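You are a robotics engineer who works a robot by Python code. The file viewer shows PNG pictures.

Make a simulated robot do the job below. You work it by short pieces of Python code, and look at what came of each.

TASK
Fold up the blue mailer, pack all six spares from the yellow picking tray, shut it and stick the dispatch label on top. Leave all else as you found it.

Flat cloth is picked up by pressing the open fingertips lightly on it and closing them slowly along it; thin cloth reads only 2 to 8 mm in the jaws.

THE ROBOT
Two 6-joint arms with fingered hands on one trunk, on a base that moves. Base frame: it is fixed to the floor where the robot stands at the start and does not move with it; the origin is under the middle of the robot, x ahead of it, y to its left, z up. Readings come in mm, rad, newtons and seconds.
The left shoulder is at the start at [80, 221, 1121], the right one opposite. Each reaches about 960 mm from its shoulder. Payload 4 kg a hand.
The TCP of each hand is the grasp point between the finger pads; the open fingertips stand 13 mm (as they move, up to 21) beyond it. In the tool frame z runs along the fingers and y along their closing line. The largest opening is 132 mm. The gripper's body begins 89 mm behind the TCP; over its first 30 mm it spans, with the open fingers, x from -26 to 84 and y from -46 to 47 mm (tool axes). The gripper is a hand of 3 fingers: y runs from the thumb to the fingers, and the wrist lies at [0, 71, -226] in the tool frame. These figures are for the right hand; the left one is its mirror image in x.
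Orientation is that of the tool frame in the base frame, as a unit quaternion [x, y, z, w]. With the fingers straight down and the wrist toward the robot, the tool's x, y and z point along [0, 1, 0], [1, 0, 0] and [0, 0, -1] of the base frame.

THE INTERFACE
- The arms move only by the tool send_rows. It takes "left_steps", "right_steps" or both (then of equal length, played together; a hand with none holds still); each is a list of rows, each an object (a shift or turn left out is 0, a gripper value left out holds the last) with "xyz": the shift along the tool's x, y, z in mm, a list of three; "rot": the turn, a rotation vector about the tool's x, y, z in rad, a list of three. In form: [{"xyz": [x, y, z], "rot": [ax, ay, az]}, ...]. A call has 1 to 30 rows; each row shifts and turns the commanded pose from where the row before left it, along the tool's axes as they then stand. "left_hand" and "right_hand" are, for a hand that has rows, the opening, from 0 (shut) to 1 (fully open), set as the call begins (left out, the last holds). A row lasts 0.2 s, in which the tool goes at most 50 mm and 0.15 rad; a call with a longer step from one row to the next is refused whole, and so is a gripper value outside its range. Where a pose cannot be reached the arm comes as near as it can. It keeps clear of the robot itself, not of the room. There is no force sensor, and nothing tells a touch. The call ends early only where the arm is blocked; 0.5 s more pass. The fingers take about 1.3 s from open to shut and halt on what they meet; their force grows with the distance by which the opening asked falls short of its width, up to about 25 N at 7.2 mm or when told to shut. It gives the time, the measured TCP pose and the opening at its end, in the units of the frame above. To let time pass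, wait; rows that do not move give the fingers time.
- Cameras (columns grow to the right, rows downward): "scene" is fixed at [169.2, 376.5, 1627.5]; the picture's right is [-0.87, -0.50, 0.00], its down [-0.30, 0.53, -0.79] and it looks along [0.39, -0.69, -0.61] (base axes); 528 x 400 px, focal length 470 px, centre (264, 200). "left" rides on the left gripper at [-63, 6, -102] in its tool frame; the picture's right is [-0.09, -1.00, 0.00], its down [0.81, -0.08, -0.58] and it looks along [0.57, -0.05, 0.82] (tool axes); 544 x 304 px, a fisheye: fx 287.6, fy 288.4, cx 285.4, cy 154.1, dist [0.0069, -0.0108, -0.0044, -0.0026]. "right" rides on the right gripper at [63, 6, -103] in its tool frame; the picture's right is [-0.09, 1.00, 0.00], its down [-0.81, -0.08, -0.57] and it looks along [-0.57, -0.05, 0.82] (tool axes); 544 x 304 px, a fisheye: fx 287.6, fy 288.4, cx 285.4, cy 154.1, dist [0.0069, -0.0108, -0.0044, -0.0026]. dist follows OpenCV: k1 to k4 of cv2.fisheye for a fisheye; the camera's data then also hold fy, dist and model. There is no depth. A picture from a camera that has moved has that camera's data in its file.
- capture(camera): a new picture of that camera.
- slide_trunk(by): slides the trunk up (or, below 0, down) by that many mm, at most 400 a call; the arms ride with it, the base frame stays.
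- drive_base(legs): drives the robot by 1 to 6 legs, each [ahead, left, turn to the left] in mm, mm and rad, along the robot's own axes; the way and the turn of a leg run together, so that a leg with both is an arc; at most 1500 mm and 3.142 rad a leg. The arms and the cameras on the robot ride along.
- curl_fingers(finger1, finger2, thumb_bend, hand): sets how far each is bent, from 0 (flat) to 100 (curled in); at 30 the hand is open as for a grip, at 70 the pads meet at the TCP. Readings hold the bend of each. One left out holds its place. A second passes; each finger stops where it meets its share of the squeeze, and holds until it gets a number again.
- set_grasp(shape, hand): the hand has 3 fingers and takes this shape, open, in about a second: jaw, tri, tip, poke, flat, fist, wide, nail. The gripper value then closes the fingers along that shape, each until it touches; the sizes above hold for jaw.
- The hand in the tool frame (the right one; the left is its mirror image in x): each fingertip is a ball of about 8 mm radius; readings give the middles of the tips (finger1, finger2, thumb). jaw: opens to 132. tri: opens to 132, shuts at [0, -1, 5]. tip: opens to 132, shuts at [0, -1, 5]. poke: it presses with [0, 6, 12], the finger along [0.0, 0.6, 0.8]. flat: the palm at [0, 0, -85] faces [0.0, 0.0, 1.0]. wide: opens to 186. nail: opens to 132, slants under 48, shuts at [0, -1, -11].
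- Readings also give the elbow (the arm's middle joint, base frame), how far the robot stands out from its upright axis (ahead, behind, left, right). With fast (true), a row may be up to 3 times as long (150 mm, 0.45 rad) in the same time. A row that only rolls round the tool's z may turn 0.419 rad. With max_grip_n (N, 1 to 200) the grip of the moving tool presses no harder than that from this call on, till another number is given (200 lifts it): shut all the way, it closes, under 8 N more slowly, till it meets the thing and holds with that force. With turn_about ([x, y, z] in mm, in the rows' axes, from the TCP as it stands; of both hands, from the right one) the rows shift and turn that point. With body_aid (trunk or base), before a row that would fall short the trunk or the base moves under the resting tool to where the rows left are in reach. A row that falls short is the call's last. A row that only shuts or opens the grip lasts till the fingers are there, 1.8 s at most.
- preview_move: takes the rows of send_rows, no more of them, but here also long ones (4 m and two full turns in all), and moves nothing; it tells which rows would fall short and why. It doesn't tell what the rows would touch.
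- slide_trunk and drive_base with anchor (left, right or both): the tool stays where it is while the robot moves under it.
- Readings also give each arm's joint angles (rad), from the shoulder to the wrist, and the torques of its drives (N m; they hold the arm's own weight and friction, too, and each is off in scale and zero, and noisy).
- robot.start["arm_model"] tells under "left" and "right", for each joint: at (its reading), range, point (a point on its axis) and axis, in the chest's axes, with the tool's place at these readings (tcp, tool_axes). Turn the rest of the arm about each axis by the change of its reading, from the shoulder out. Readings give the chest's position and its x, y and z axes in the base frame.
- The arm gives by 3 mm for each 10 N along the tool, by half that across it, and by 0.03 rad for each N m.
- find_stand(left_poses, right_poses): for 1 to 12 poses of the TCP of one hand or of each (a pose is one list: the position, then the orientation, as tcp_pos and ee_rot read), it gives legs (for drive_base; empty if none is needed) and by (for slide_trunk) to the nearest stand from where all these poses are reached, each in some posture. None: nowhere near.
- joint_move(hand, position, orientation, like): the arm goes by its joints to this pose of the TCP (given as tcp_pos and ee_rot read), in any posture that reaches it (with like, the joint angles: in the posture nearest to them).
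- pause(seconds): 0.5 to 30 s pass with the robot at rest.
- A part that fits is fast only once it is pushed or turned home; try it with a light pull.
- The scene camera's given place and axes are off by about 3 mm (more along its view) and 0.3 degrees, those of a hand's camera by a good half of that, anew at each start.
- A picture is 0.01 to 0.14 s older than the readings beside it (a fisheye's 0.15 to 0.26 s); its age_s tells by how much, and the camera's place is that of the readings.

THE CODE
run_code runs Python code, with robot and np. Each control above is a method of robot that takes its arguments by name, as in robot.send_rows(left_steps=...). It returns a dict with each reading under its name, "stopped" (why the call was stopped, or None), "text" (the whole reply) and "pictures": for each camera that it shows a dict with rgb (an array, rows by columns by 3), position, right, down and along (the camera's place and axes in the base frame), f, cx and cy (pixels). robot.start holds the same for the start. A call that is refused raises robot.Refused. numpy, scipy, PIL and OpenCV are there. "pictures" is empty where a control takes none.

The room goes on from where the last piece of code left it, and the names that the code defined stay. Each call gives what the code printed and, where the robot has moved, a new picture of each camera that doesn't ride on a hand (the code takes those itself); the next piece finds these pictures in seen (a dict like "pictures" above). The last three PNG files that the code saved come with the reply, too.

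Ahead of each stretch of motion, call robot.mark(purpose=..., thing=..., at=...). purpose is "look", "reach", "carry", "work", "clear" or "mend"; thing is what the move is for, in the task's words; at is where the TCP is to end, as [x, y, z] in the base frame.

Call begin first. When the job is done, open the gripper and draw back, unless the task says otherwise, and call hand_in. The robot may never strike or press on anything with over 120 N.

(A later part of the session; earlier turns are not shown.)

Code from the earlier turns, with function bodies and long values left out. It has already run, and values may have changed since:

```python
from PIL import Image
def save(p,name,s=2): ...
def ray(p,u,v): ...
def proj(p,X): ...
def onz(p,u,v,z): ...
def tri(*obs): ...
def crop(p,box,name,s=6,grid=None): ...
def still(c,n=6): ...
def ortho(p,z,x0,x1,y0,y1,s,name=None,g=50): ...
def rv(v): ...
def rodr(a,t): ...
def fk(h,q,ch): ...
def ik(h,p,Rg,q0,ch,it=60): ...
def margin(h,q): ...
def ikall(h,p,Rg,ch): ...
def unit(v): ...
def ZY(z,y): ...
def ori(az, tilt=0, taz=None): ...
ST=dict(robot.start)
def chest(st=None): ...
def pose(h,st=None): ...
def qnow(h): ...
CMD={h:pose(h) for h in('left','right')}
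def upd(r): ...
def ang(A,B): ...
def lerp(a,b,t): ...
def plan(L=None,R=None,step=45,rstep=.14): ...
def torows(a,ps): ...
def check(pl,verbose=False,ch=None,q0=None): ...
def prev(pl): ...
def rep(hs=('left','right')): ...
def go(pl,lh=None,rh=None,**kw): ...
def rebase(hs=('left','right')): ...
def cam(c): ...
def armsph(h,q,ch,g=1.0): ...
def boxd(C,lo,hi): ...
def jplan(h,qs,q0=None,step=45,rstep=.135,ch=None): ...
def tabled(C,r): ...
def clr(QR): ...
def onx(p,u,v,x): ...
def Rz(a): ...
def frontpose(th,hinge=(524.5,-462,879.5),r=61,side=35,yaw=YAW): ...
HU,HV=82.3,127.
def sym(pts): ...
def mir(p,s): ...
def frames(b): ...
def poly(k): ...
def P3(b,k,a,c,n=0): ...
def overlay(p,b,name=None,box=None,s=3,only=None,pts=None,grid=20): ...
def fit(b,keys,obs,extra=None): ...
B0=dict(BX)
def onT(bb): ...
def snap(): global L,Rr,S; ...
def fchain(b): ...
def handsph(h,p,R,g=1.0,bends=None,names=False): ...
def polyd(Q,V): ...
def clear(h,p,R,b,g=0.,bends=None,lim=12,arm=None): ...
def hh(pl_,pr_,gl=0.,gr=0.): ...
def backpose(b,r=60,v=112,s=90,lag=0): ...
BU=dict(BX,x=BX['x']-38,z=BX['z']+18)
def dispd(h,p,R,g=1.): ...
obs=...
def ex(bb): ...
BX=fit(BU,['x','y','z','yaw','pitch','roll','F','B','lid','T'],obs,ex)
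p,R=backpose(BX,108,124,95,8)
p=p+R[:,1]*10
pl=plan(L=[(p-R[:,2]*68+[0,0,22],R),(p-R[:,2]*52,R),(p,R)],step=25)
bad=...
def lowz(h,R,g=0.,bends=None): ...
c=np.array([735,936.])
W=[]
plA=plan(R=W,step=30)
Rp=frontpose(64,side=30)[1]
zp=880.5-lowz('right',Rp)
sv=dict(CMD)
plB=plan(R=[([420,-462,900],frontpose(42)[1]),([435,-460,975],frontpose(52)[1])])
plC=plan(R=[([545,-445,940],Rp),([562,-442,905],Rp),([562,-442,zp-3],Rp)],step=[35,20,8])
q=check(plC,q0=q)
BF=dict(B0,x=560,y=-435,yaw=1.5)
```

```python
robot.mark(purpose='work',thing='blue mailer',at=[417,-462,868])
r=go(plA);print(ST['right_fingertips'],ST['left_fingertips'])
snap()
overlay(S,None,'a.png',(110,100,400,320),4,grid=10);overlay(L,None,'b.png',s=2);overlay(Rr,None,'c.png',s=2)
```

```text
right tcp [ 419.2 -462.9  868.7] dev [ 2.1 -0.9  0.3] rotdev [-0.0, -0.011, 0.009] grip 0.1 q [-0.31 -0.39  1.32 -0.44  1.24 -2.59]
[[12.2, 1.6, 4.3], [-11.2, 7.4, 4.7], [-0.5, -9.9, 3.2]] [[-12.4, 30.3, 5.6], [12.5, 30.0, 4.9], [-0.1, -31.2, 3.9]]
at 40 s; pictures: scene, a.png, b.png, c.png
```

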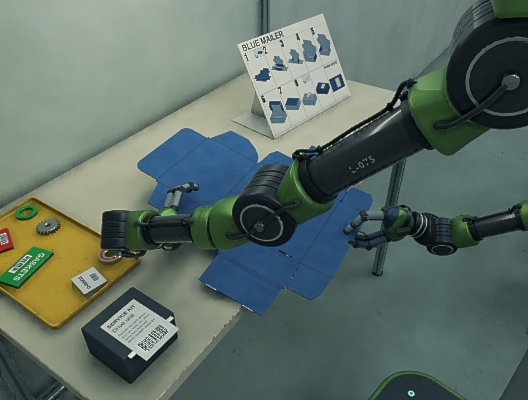

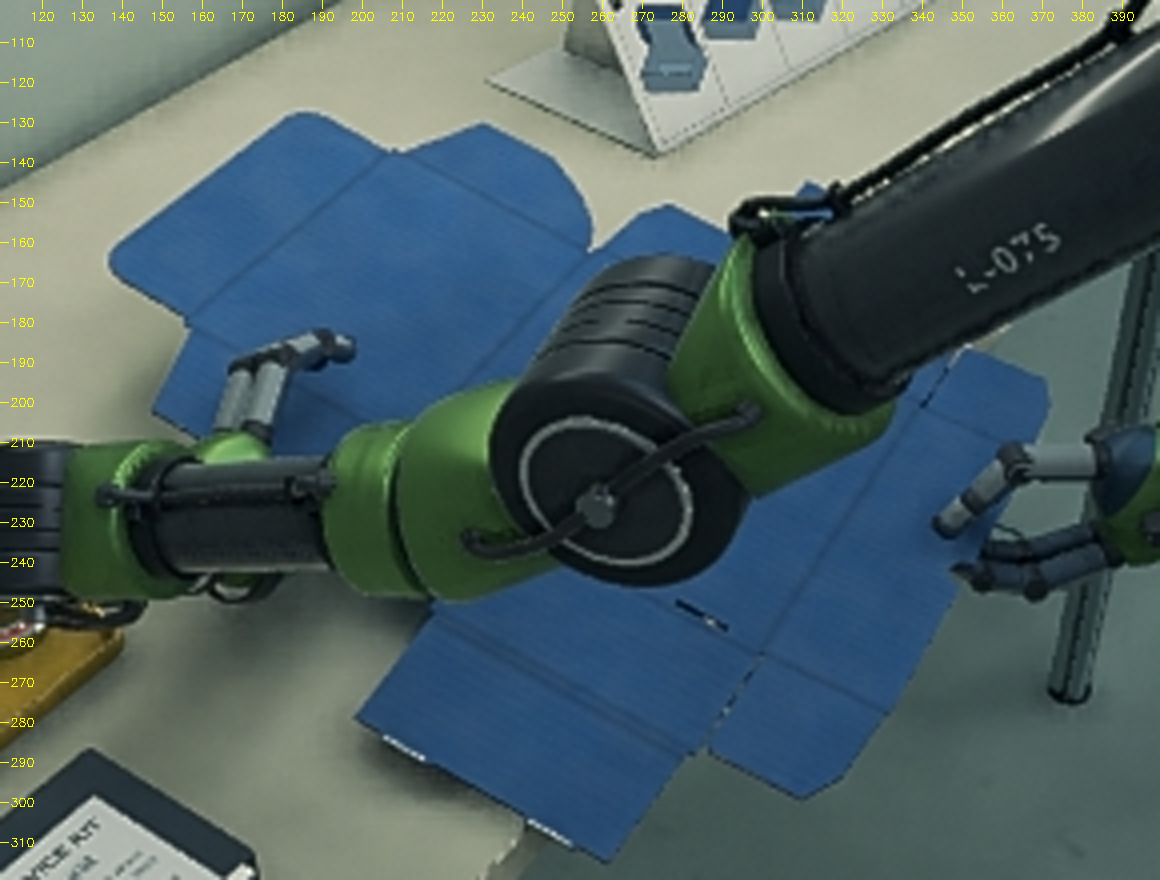

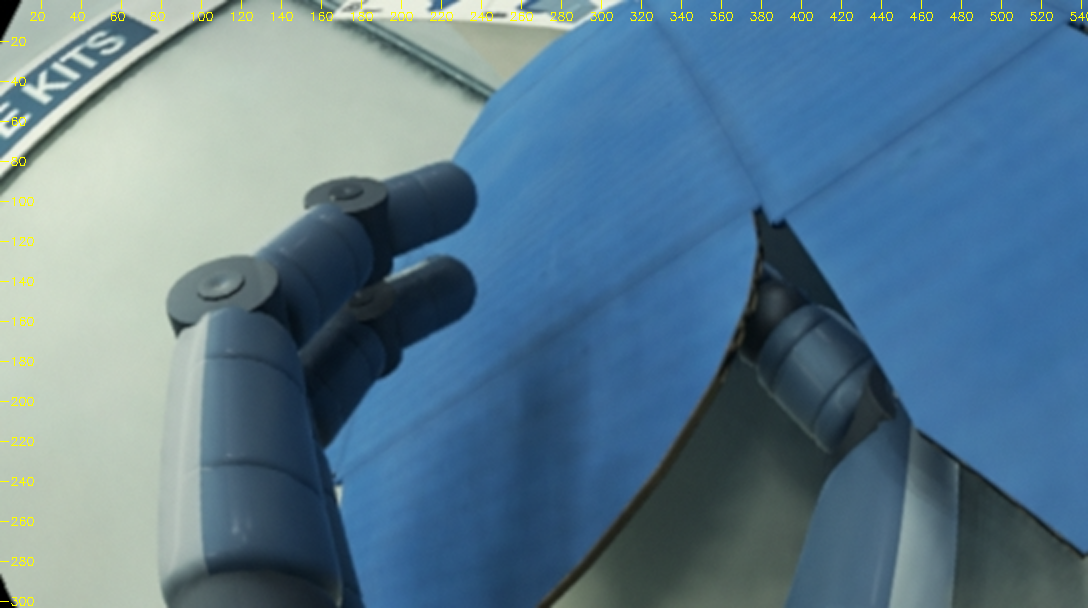

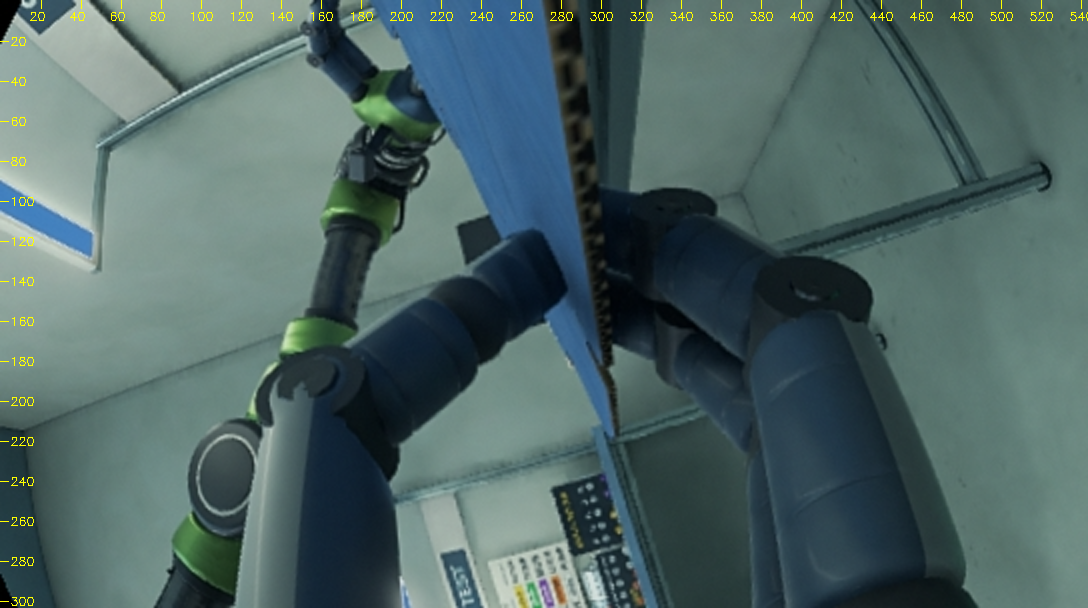

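```python
obs=[(L,'B',79.5,117,378,103),(L,'B',0,125,540,8),
 (S,'B',79.5,-118,257.5,162),(S,'DR',73,122,230,130.3),(S,'IL',77,76,261,315),(S,'IL',77,-76,198.5,279),(S,'lid',160,-114,208,137),(S,'lid',160,114,156,180),(S,'base',-HU,HV,299.5,262.5),(S,'base',-HU,-HV,340,201),(S,'FL',79,62,310,299),(S,'DL',73,-122,147.3,202.5)]
BX=fit(dict(BF,z=900,pitch=-12),['x','y','z','yaw','pitch','roll','F','B','lid'],obs,lambda bb:list((P3(bb,'F',61,25)-pose('right')[0])*[.3,.1,.3]))
robot.mark(purpose='reach',thing='base of the blue mailer',at=[562,-442,898])
r=go({'right':[CMD['right']]*2+plB['right']},rh=0.9)
r=go(plan(R=[([545,-445,950],Rp)],step=25),rh=0.0)
snap()
overlay(S,BX,'a.png',(110,100,400,330),4,grid=10);overlay(L,BX,'b.png',s=2);overlay(Rr,BX,'c.png',s=2);print(ST['right_fingertips'])
```

```text
{'x': 555.7, 'y': -429.1, 'z': 897.8, 'yaw': 2.1, 'pitch': -10.6, 'roll': -0.5, 'F': -0.6, 'B': 3.4, 'lid': 1.1} res [0.4 0.4 1.2 2.3 0.7 1.  1.3 1.4 0.8 0.7 1.4 1.3]
right tcp [ 434.9 -459.4  975.7] dev [-0.1  0.6  0.7] rotdev [0.002, -0.002, 0.007] grip 120.4 q [-0.31 -0.54  2.15 -1.9   0.43 -0.78]
right tcp [ 544.4 -443.1  949.8] dev [-0.6  1.9 -0.2] rotdev [0.005, -0.006, 0.007] grip 86.1 q [-0.39 -0.18  1.94 -2.62  0.58 -0.05]
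[[12.5, 53.3, 6.2], [-12.4, 52.9, 5.4], [0.3, -48.8, 4.1]]
at 48 s; pictures: scene, a.png, b.png, c.png
```

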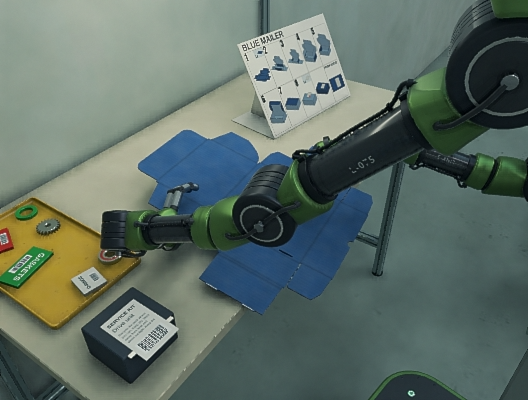

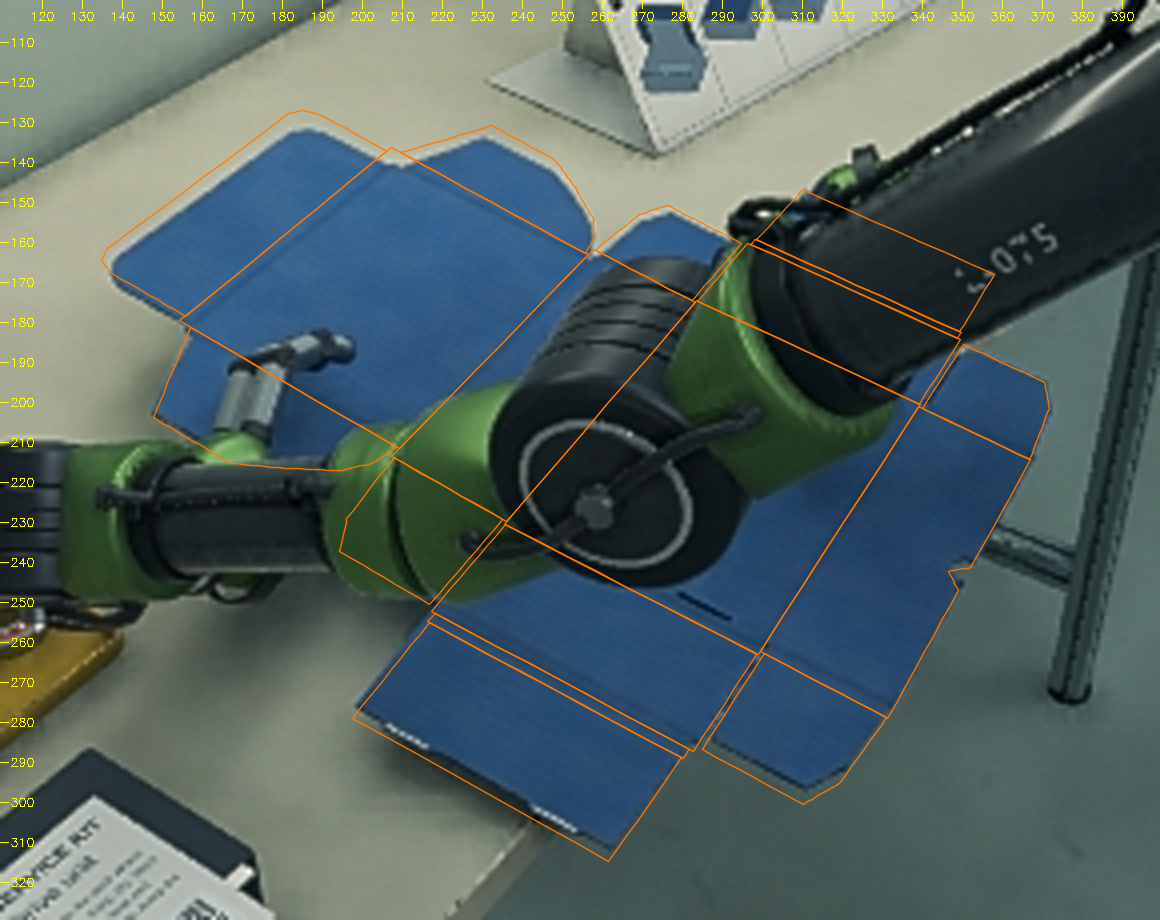

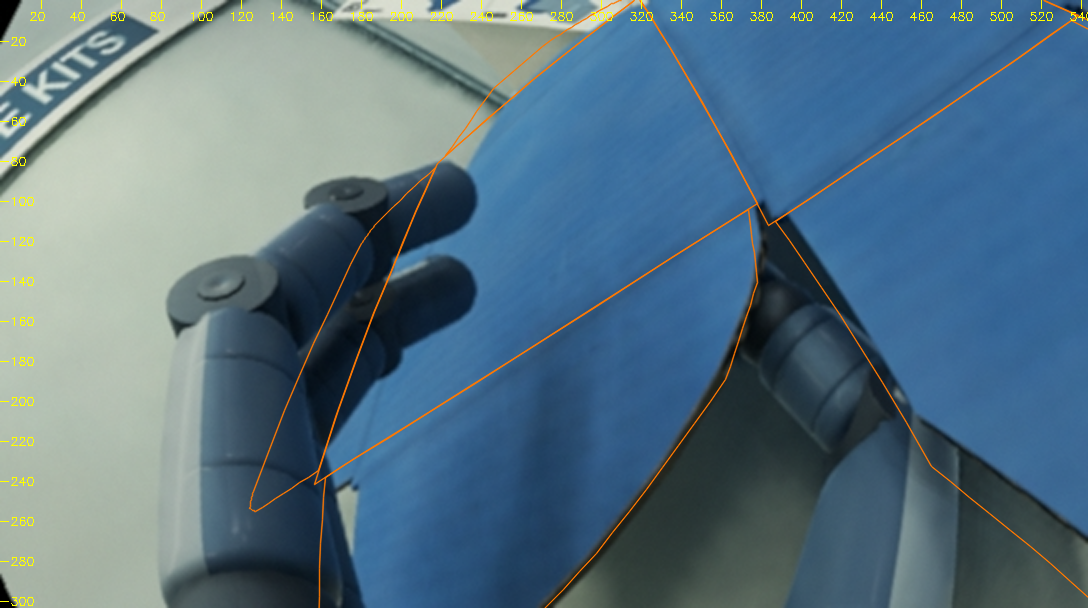

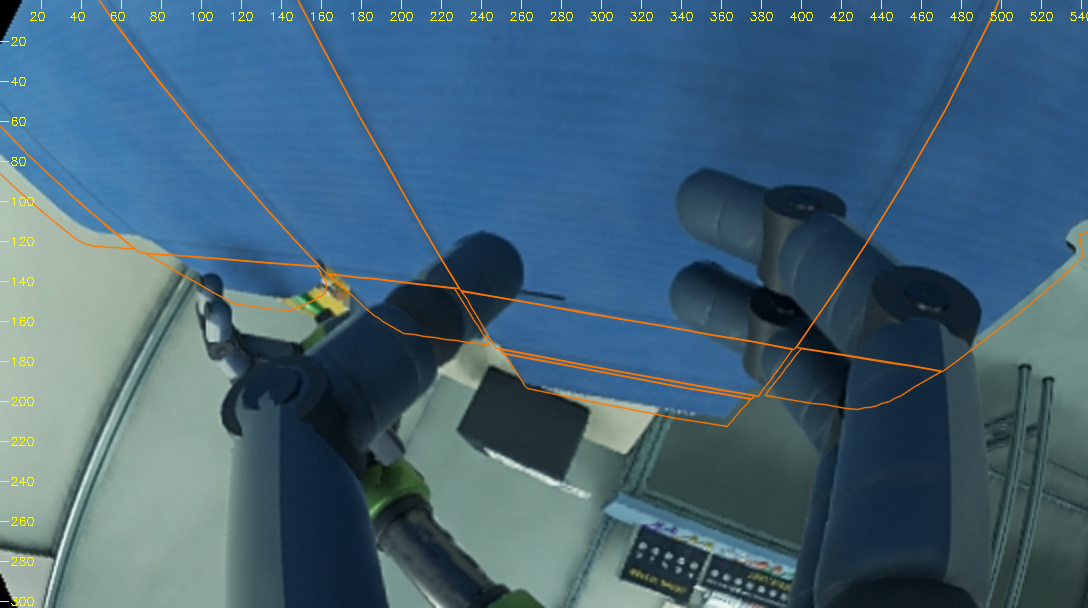

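```python
robot.mark(purpose='work',thing='base of the blue mailer',at=[556,-438,897])
r=go(plan(R=[([554,-438,922],Rp),([556,-438,zp+3],Rp),([556,-438,zp-4],Rp)],step=[12,7,4]));print(ST['right_fingertips'],ST['right_joint torques'])
snap()
overlay(S,None,'a.png',(110,70,400,330),4,grid=10);overlay(L,None,'b.png',s=2);overlay(Rr,None,'c.png',s=2)
```

```text
right tcp [ 555.5 -437.1  902. ] dev [-0.5  0.9  4.7] rotdev [0.004, -0.01, 0.007] grip 0.0 q [-0.4  -0.14  1.77 -2.51  0.45 -0.17]
[[12.6, 0.2, 2.0], [-12.1, 3.5, 4.1], [0.1, 0.6, 1.2]] [-1.32, 3.74, -0.5, 1.95, -1.33, 0.2, -0.68]
at 51 s; pictures: scene, a.png, b.png, c.png
```

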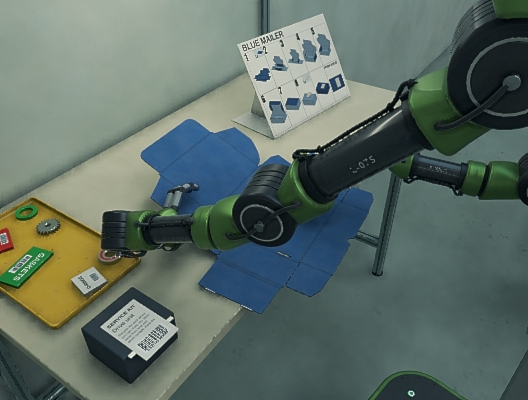

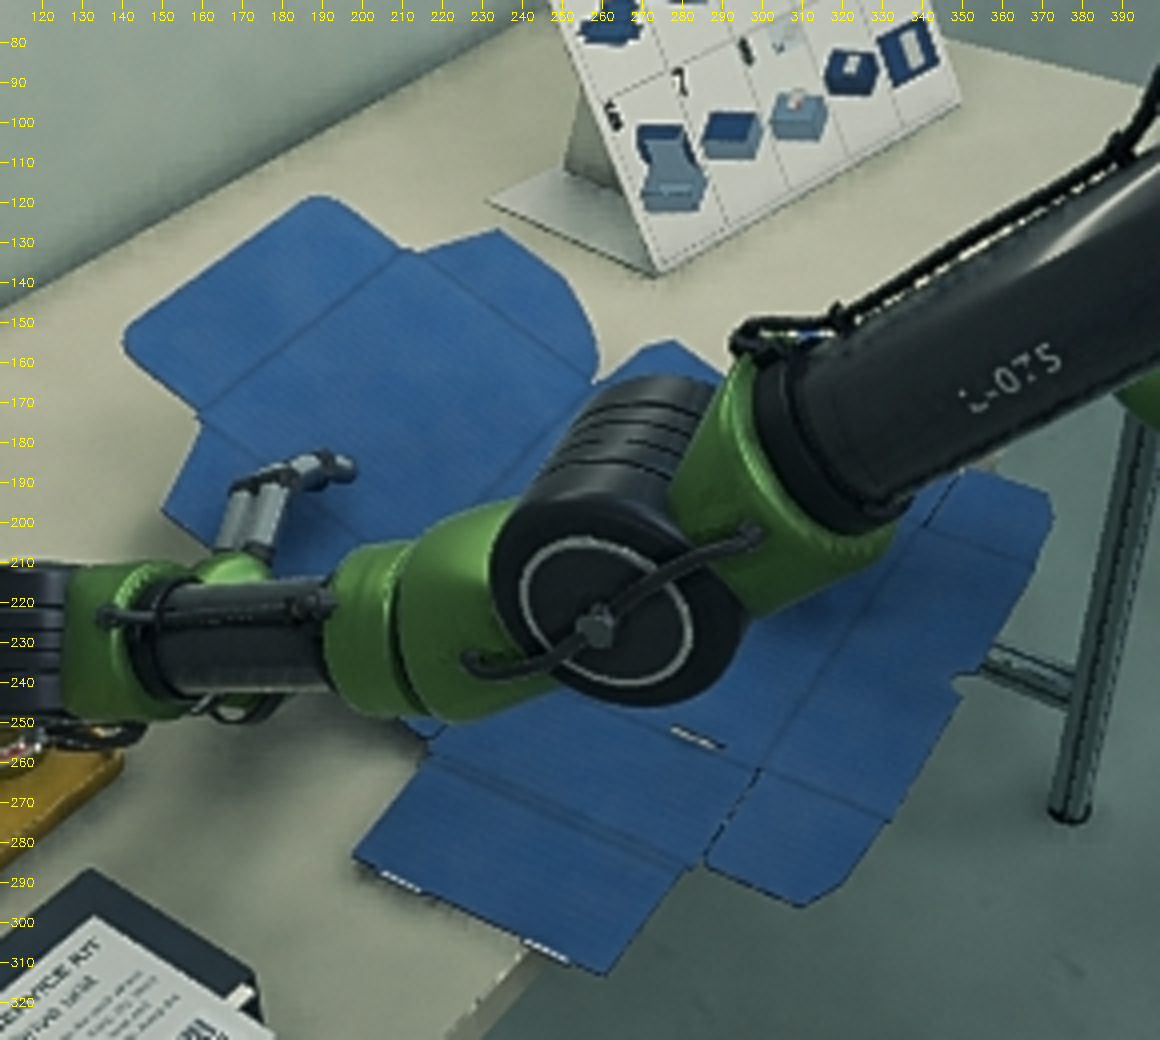

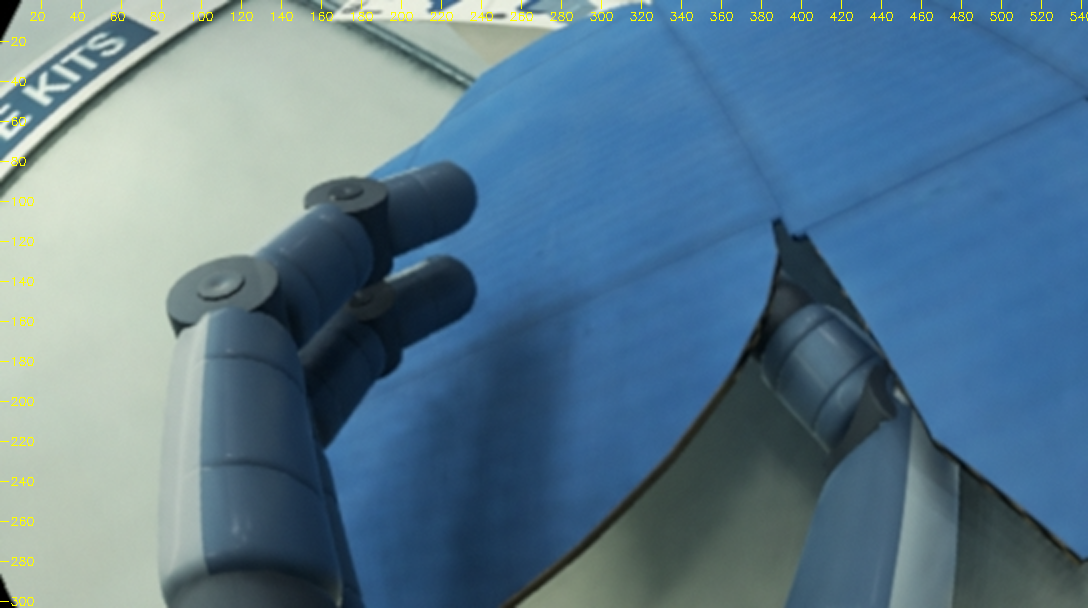

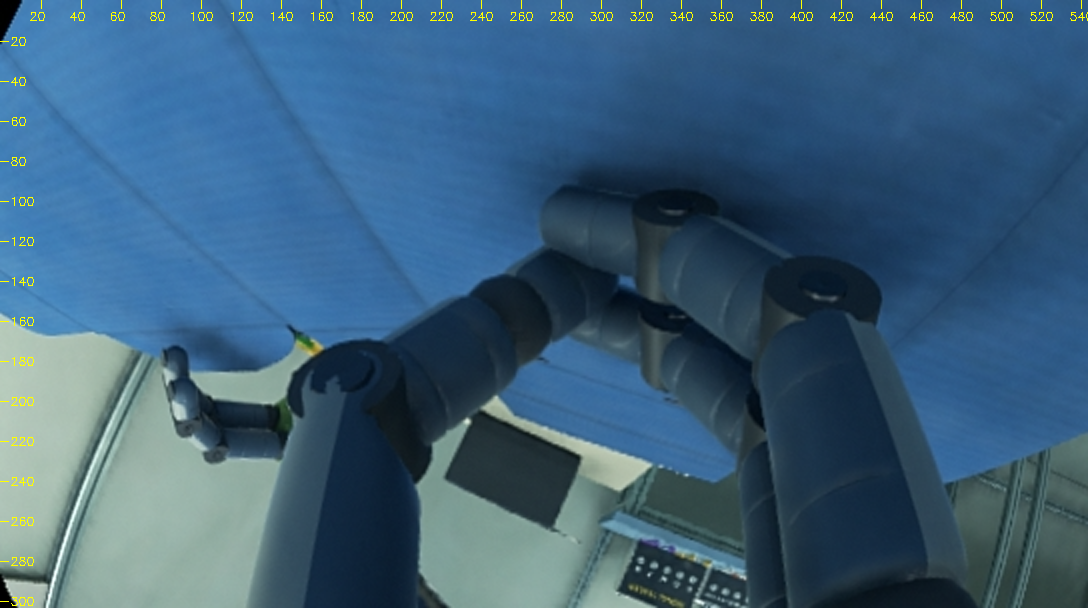

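```python
obs=[(L,'B',79.5,117,388,109),(L,'B',0,125,542,48),(Rr,'B',79.5,117,144,162),
 (S,'B',79.5,-118,258,165.3),(S,'DR',73,122,234,126.7),(S,'IL',77,76,260.7,313.3),(S,'IL',77,-76,197.3,283.3),(S,'lid',160,-114,212,132.3),(S,'lid',160,114,158.5,173.5),(S,'base',-HU,HV,299,261.5),(S,'base',-HU,-HV,340.5,201),(S,'FL',79,62,309.5,296.3),(S,'DL',73,-122,149.7,197),(S,'BR',79,62,277,154.3),(Rr,'IL',77,76,357,241),(Rr,'IL',77,-76,255,210)]
BX=fit(dict(BX,z=882,pitch=-2,B=25),['x','y','z','yaw','pitch','roll','F','B','lid','T','DL'],obs)
overlay(S,BX,'a.png',(110,70,400,330),4,grid=10);overlay(L,BX,'b.png',s=2);overlay(Rr,BX,'c.png',s=2)
print([P3(BX,'base',a,c) for a in(-HU,HU) for c in(HV,-HV)]);print(clear('right',*pose('right'),BX,0),clear('left',*pose('left'),BX,.33))
```

```text
{'x': 558.9, 'y': -431.3, 'z': 885.4, 'yaw': 1.6, 'pitch': -3.0, 'roll': -0.2, 'F': 2.5, 'B': 20.4, 'lid': 2.1, 'T': 0.0, 'DL': 6.6} res [0.8 0.7 1.6 0.6 2.1 0.8 0.9 1.6 0.3 1.5 1.3 0.1 1.6 0.3 1.6 2.9]
[array([ 473.33, -306.55,  880.5 ]), array([ 480.22, -560.46,  881.55]), array([ 637.64, -302.06,  889.2 ]), array([ 644.53, -555.96,  890.25])]
['base:f1tip -5i', 'table:f1tip 3'] ['B:thd 6o', 'BL:thp 2o', 'lid:thtip -4o', 'DL:thtip -4o']
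at 51 s; pictures: a.png, b.png, c.png
```

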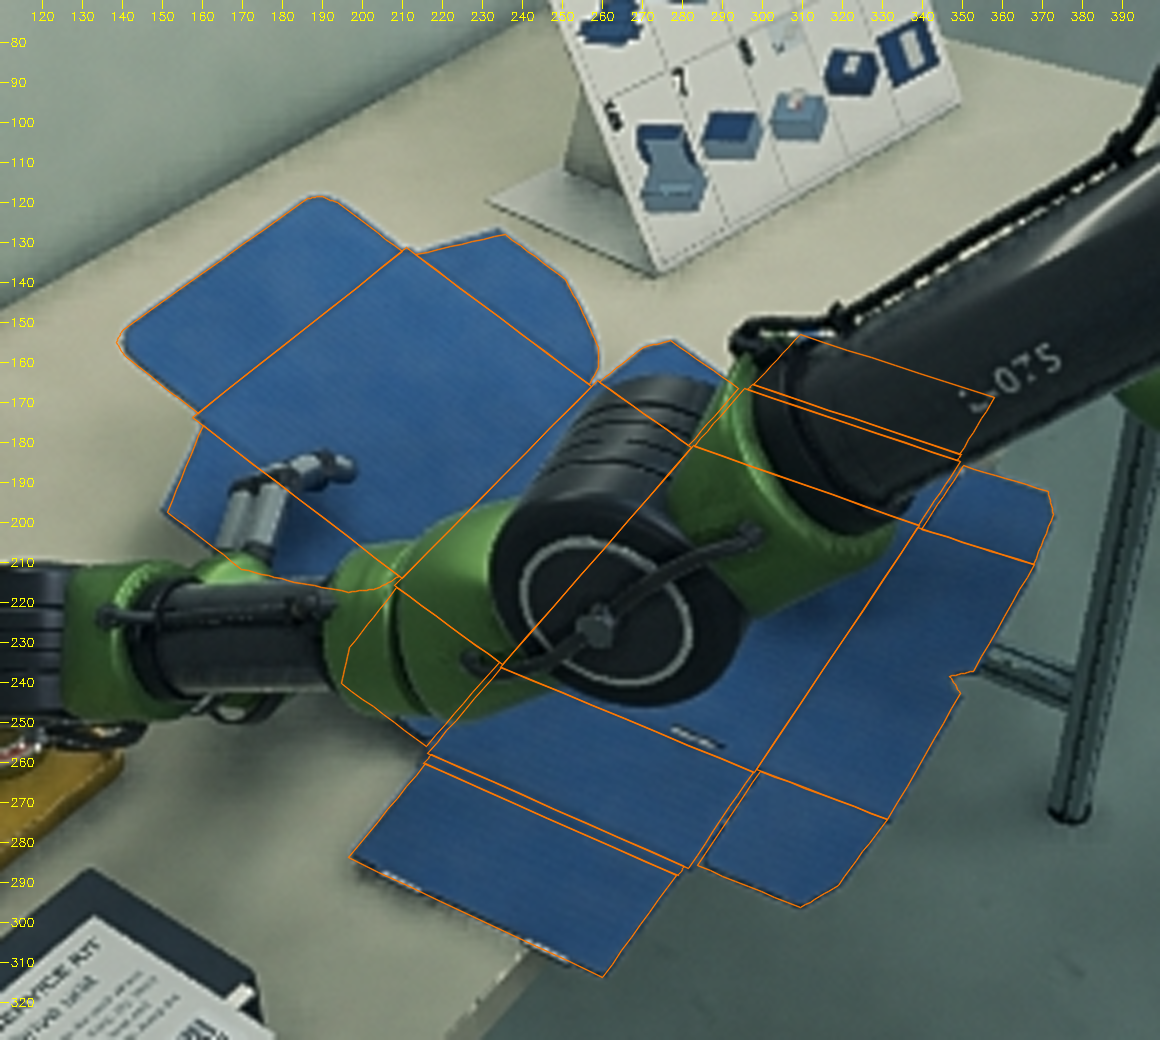

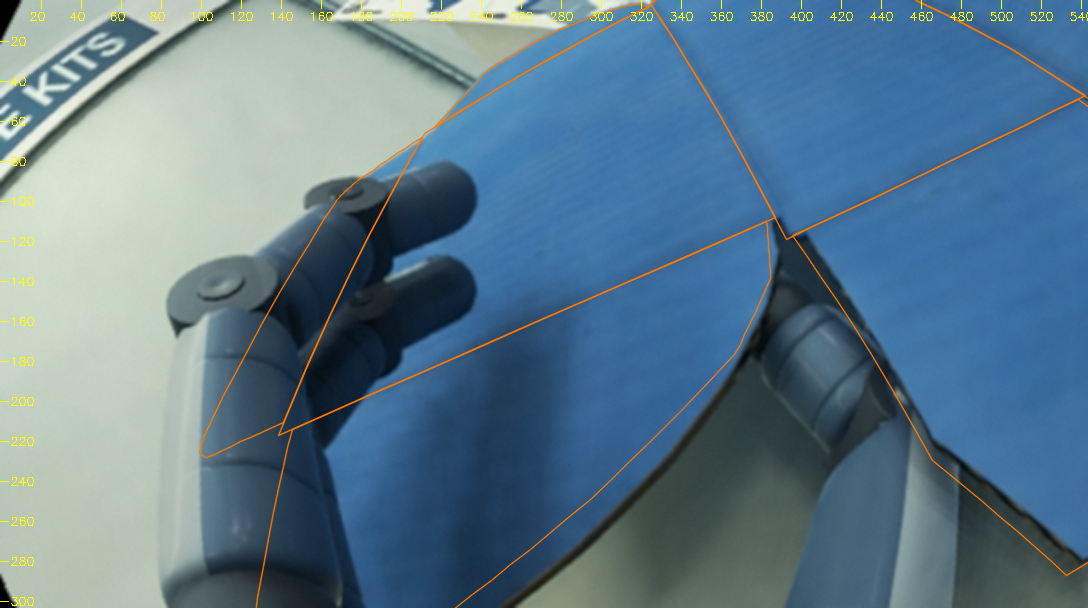

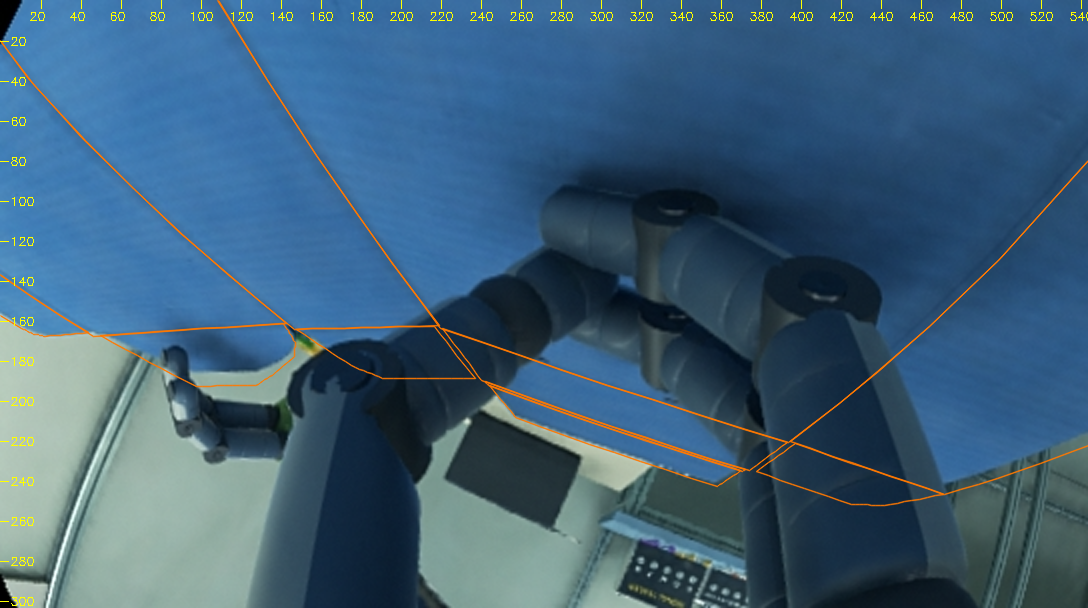

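```python
BF=dict(B0,x=559,y=-431.3,yaw=1.6,lid=2)
def thumbpose(b,r,v,s,lag,th=(0,-30.5,4)):
    p,R=backpose(b,r,v,s,lag);return P3(b,'B',r,v,-9.2)-R@np.array(th),R
seq=[(36,109,95,48),(45,110,94,42),(55,110,92,38),(65,110,90,38),(75,110,87,38),(85,110,84,40),(95,110,81,42),(105,110,78,45),(115,110,76,50),(125,110,74,56)]
q=qnow('left');ch=chest();PB=[]
for th,r_,s,lag in seq:
    b=dict(BF,B=th);p,R=thumbpose(b,r_,117,s,lag);q,e=ik('left',p,R,q,ch);PB.append((p,R))
    print(th,p.round(),q,'m%.2f'%margin('left',q),clear('left',p,R,b,.33,lim=6),round(dispd('left',p,R,.33)),hh((p,R),pose('right'),.33,0))
```

```text
36 [ 737. -305.  966.] [ 0.41  0.51  0.89  0.84 -1.64 -1.58] m0.37 ['lid:thtip 1o', 'DL:thtip 1o'] 36 (192, 'thtip', 'thm')
45 [ 720. -306.  981.] [ 0.42  0.39  1.12  0.87 -1.57 -1.71] m0.44 ['lid:thtip 1o', 'DL:thtip 1o'] 45 (186, 'thtip', 'thm')
55 [ 699. -306.  993.] [ 0.43  0.29  1.29  0.91 -1.49 -1.88] m0.51 ['lid:thtip 1o', 'DL:thtip 1o'] 52 (173, 'f1tip', 'thp')
65 [ 679. -307. 1002.] [ 0.44  0.22  1.4   0.94 -1.45 -2.  ] m0.56 ['lid:thtip 1o', 'DL:thtip 1o'] 59 (162, 'f1tip', 'thp')
75 [ 657. -308. 1008.] [ 0.45  0.16  1.51  0.97 -1.41 -2.15] m0.59 ['lid:thtip 1o', 'DL:thtip 1o'] 65 (153, 'f1tip', 'thp')
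85 [ 635. -308. 1010.] [ 0.46  0.1   1.59  0.99 -1.39 -2.27] m0.62 ['lid:thtip 1o', 'DL:thtip 1o'] 70 (146, 'f1tip', 'thp')
95 [ 613. -309. 1009.] [ 0.47  0.03  1.68  1.01 -1.36 -2.4 ] m0.60 ['lid:thtip 1o', 'DL:thtip 1o'] 74 (140, 'f1tip', 'thp')
105 [ 592. -309. 1004.] [ 0.47 -0.03  1.75  1.03 -1.33 -2.53] m0.47 ['lid:thtip 0o', 'DL:thtip 1o'] 75 (135, 'thtip', 'thm')
115 [ 573. -310.  997.] [ 0.48 -0.09  1.8   1.04 -1.3  -2.63] m0.37 ['lid:thtip 0o', 'DL:f2p -5i'] 75 (128, 'thtip', 'thm')
125 [ 554. -311.  987.] [ 0.49 -0.15  1.84  1.06 -1.27 -2.73] m0.28 ['lid:thtip 1o', 'DL:f2p -11i'] 76 (121, 'thtip', 'f2tip')
at 51 s; pictures: none, as the robot has not moved
```

```python
robot.mark(purpose='work',thing='back wall of the blue mailer',at=PB[4][0].round().tolist())
pr=([556,-438,892.5],Rp)
r=go(plan(L=PB[:5],R=[pr]*5,step=12));print(ST['right_fingertips'],ST['right_joint torques'],ST['left_fingertips'],ST['left_joint torques'])
snap();BX=dict(BF,B=75)
overlay(S,BX,'a.png',(110,50,400,330),4,grid=10);overlay(L,BX,'b.png',s=2);overlay(Rr,BX,'c.png',s=2)
```

```text
left tcp [ 658.7 -307.  1009.1] dev [1.6 0.5 1.2] rotdev [-0.001, -0.001, -0.001] grip 42.8 q [ 0.45  0.15  1.51  0.98 -1.42 -2.15]
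right tcp [ 557.3 -437.   897. ] dev [1.3 1.  4.5] rotdev [0.001, -0.012, 0.005] grip 0.0 q [-0.4  -0.14  1.75 -2.49  0.44 -0.2 ]
[[11.7, -2.5, 0.9], [-12.8, 1.9, 2.2], [0.0, 1.1, 1.1]] [-1.59, 4.52, -0.63, 3.22, -0.89, 0.3, -0.45] [[-12.4, 30.3, 5.6], [12.5, 30.0, 4.9], [-0.8, -30.6, 3.8]] [0.38, 10.61, 0.97, 8.24, 1.46, -0.29, -0.01]
at 54 s; pictures: scene, a.png, b.png, c.png
```

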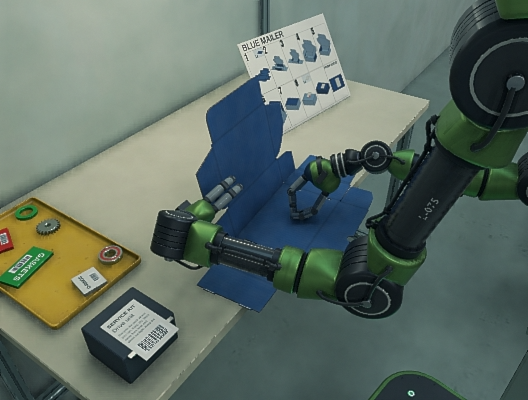

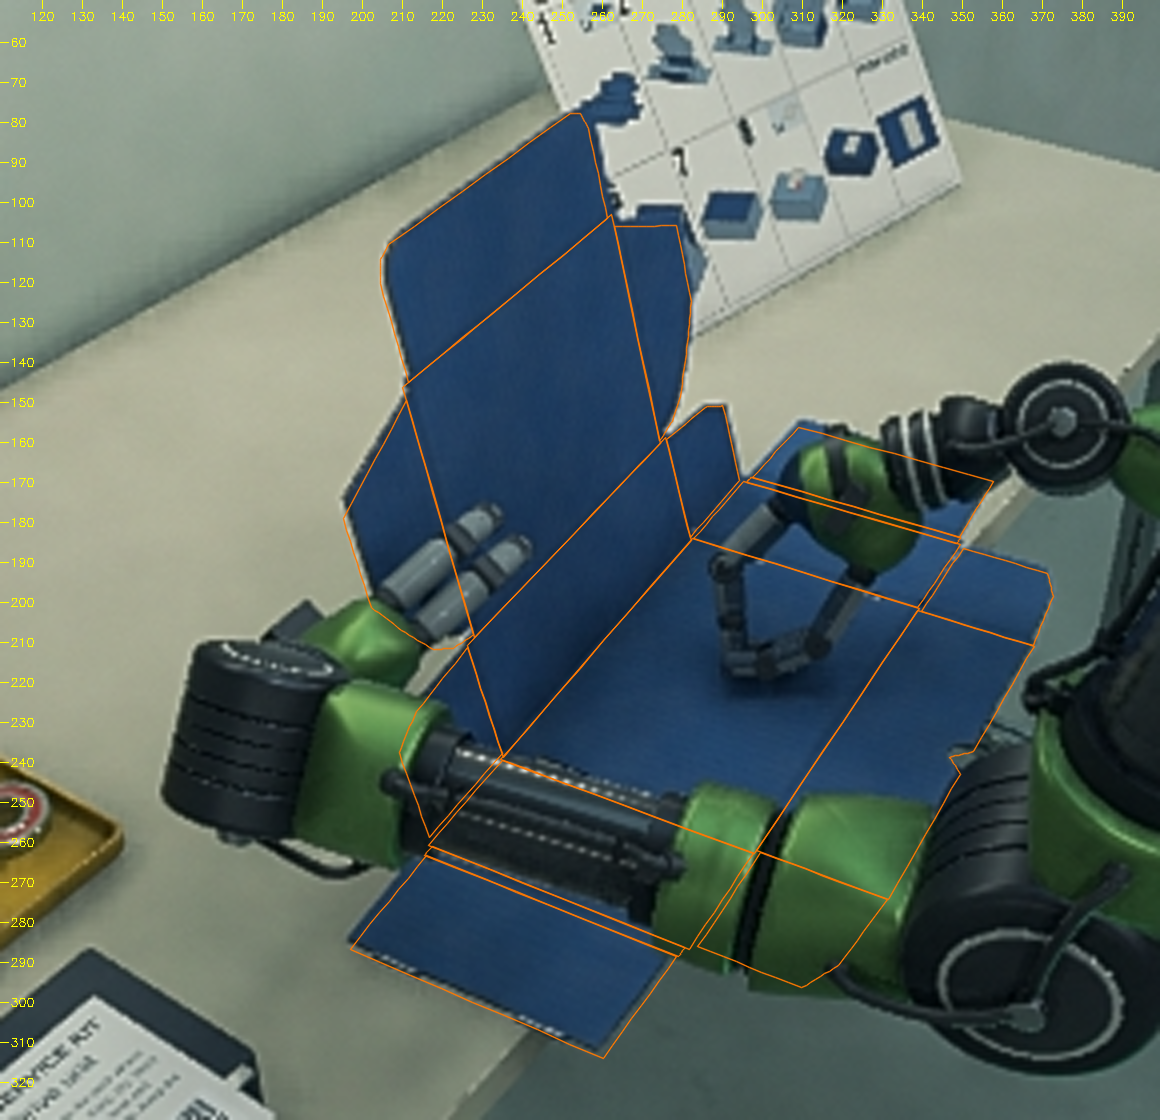

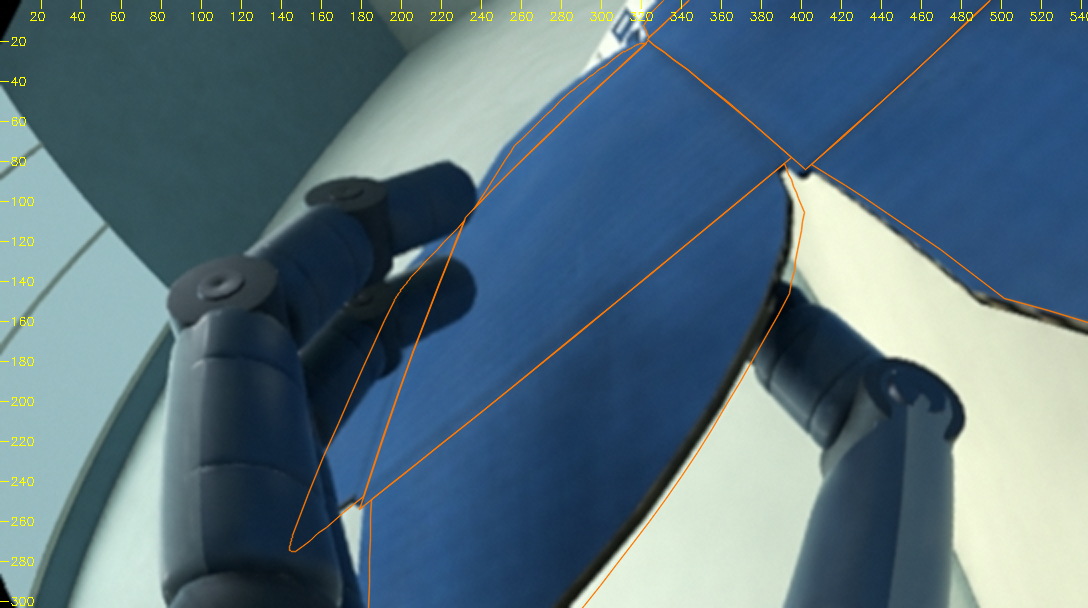

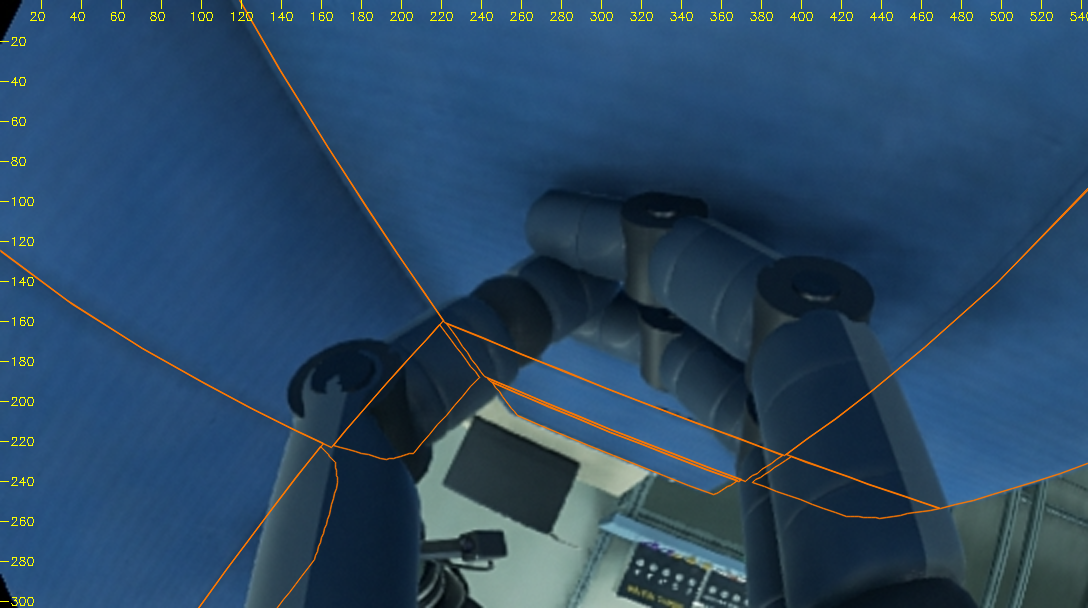

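```python
robot.mark(purpose='work',thing='back wall of the blue mailer',at=PB[8][0].round().tolist())
r=go(plan(L=PB[5:9],step=14));print(ST['left_fingertips'],ST['left_joint torques'])
Sa=cam('scene')
r=go(plan(L=[PB[7],PB[6],PB[5],PB[4]],step=22))
snap();BX=dict(BF,B=90)
Image.fromarray(np.hstack([overlay(Sa,dict(BF,B=115),None,(190,50,400,330),3,grid=10),overlay(S,BX,None,(190,50,400,330),3,grid=10)])).save('a.png');overlay(L,BX,'b.png',s=2);overlay(Rr,BX,'c.png',s=2)
```

```text
left tcp [ 573.8 -309.6  998.6] dev [1.3 0.4 1.8] rotdev [-0.0, -0.0, 0.003] grip 44.2 q [ 0.48 -0.09  1.81  1.04 -1.3  -2.62]
[[-12.4, 30.3, 5.6], [12.5, 30.0, 4.9], [-0.8, -30.6, 3.8]] [0.15, 5.63, 0.78, 7.37, 0.97, -0.29, -0.02]
left tcp [ 658.4 -307.2 1008.1] dev [1.3 0.3 0.2] rotdev [0.002, -0.001, -0.003] grip 44.2 q [ 0.45  0.16  1.51  0.97 -1.42 -2.15]
at 58 s; pictures: scene, a.png, b.png, c.png
```

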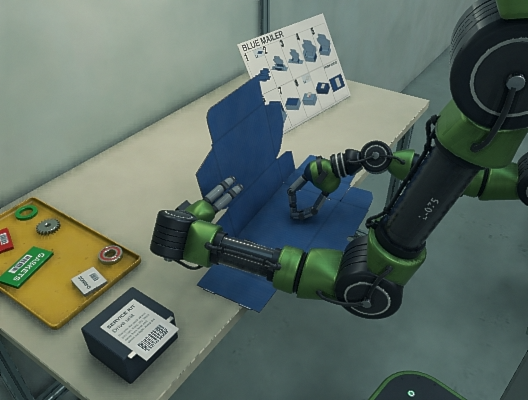

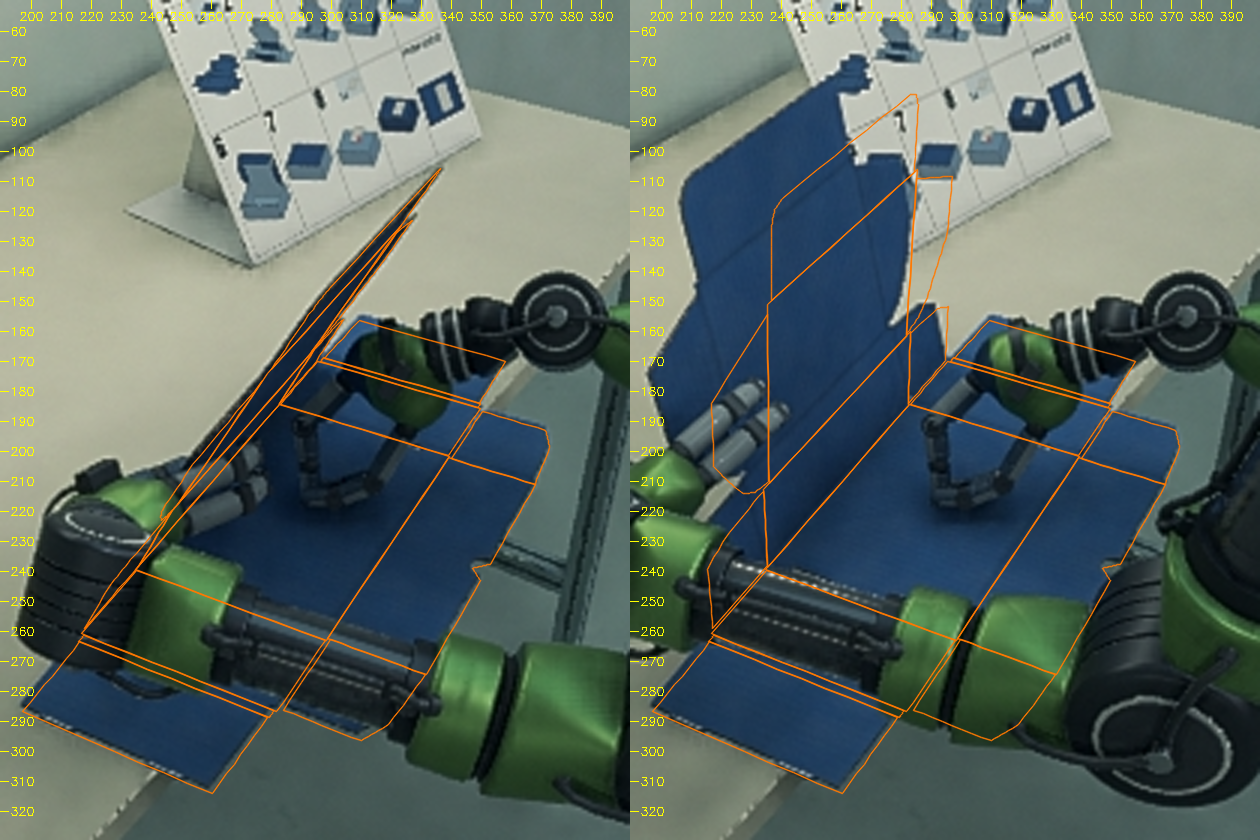

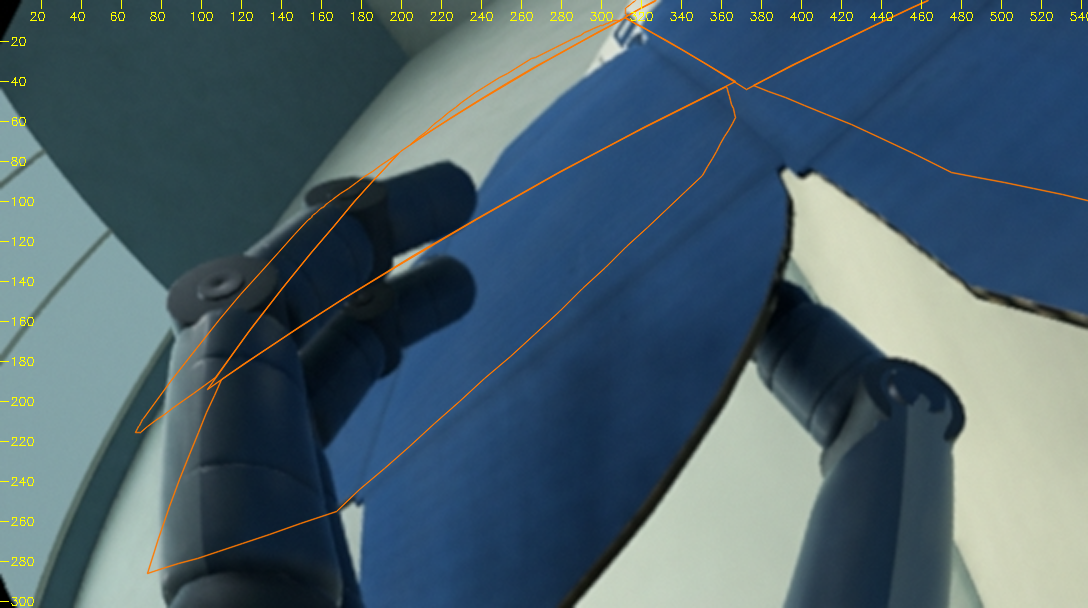

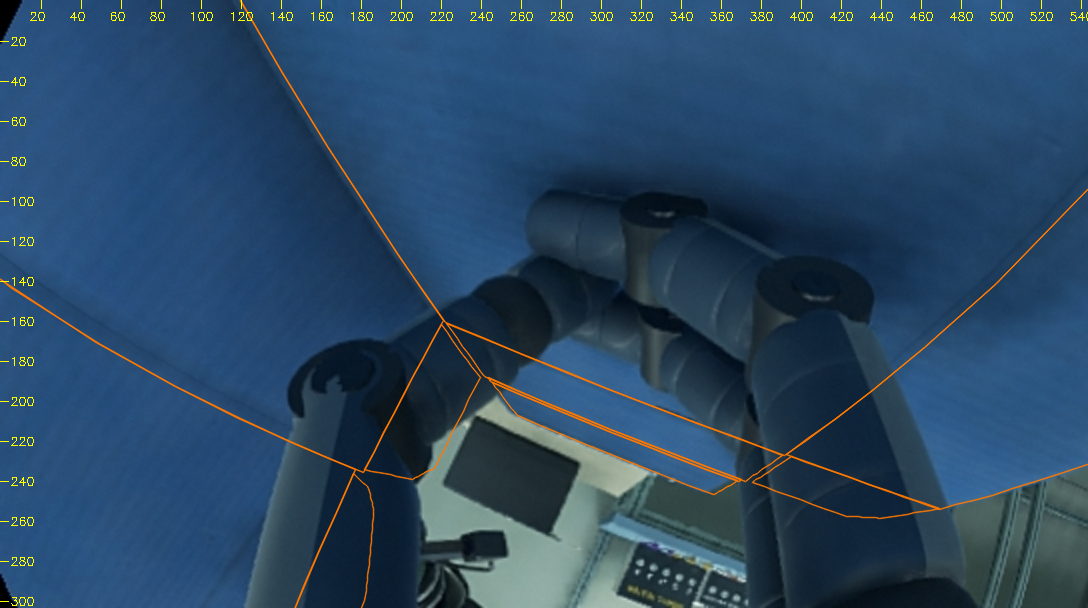

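```python
print(ST['left_joint torques'],ST['right_joint torques'])
robot.mark(purpose='work',thing='back wall of the blue mailer',at=PB[1][0].round().tolist())
r=go(plan(L=[PB[3],PB[2],PB[1]],step=22));print(ST['left_joint torques'],ST['right_joint torques'])
snap();BX=dict(BF,B=60)
overlay(S,BX,'a.png',(110,50,400,330),4,grid=10);overlay(L,BX,'b.png',s=2)
```

```text
[0.17, 10.75, 0.89, 7.14, 0.92, -0.05, -0.08] [-1.65, 4.69, -0.65, 2.96, -0.8, 0.29, -0.46]
left tcp [ 719.3 -307.   982.2] dev [-1.  -1.2  1. ] rotdev [-0.001, -0.004, -0.004] grip 43.5 q [ 0.42  0.38  1.15  0.88 -1.57 -1.71]
[0.54, 15.46, 1.01, 6.89, 0.71, -0.17, 0.01] [-1.74, 4.78, -0.63, 2.79, -0.61, 0.29, -0.47]
at 60 s; pictures: scene, a.png, b.png
```

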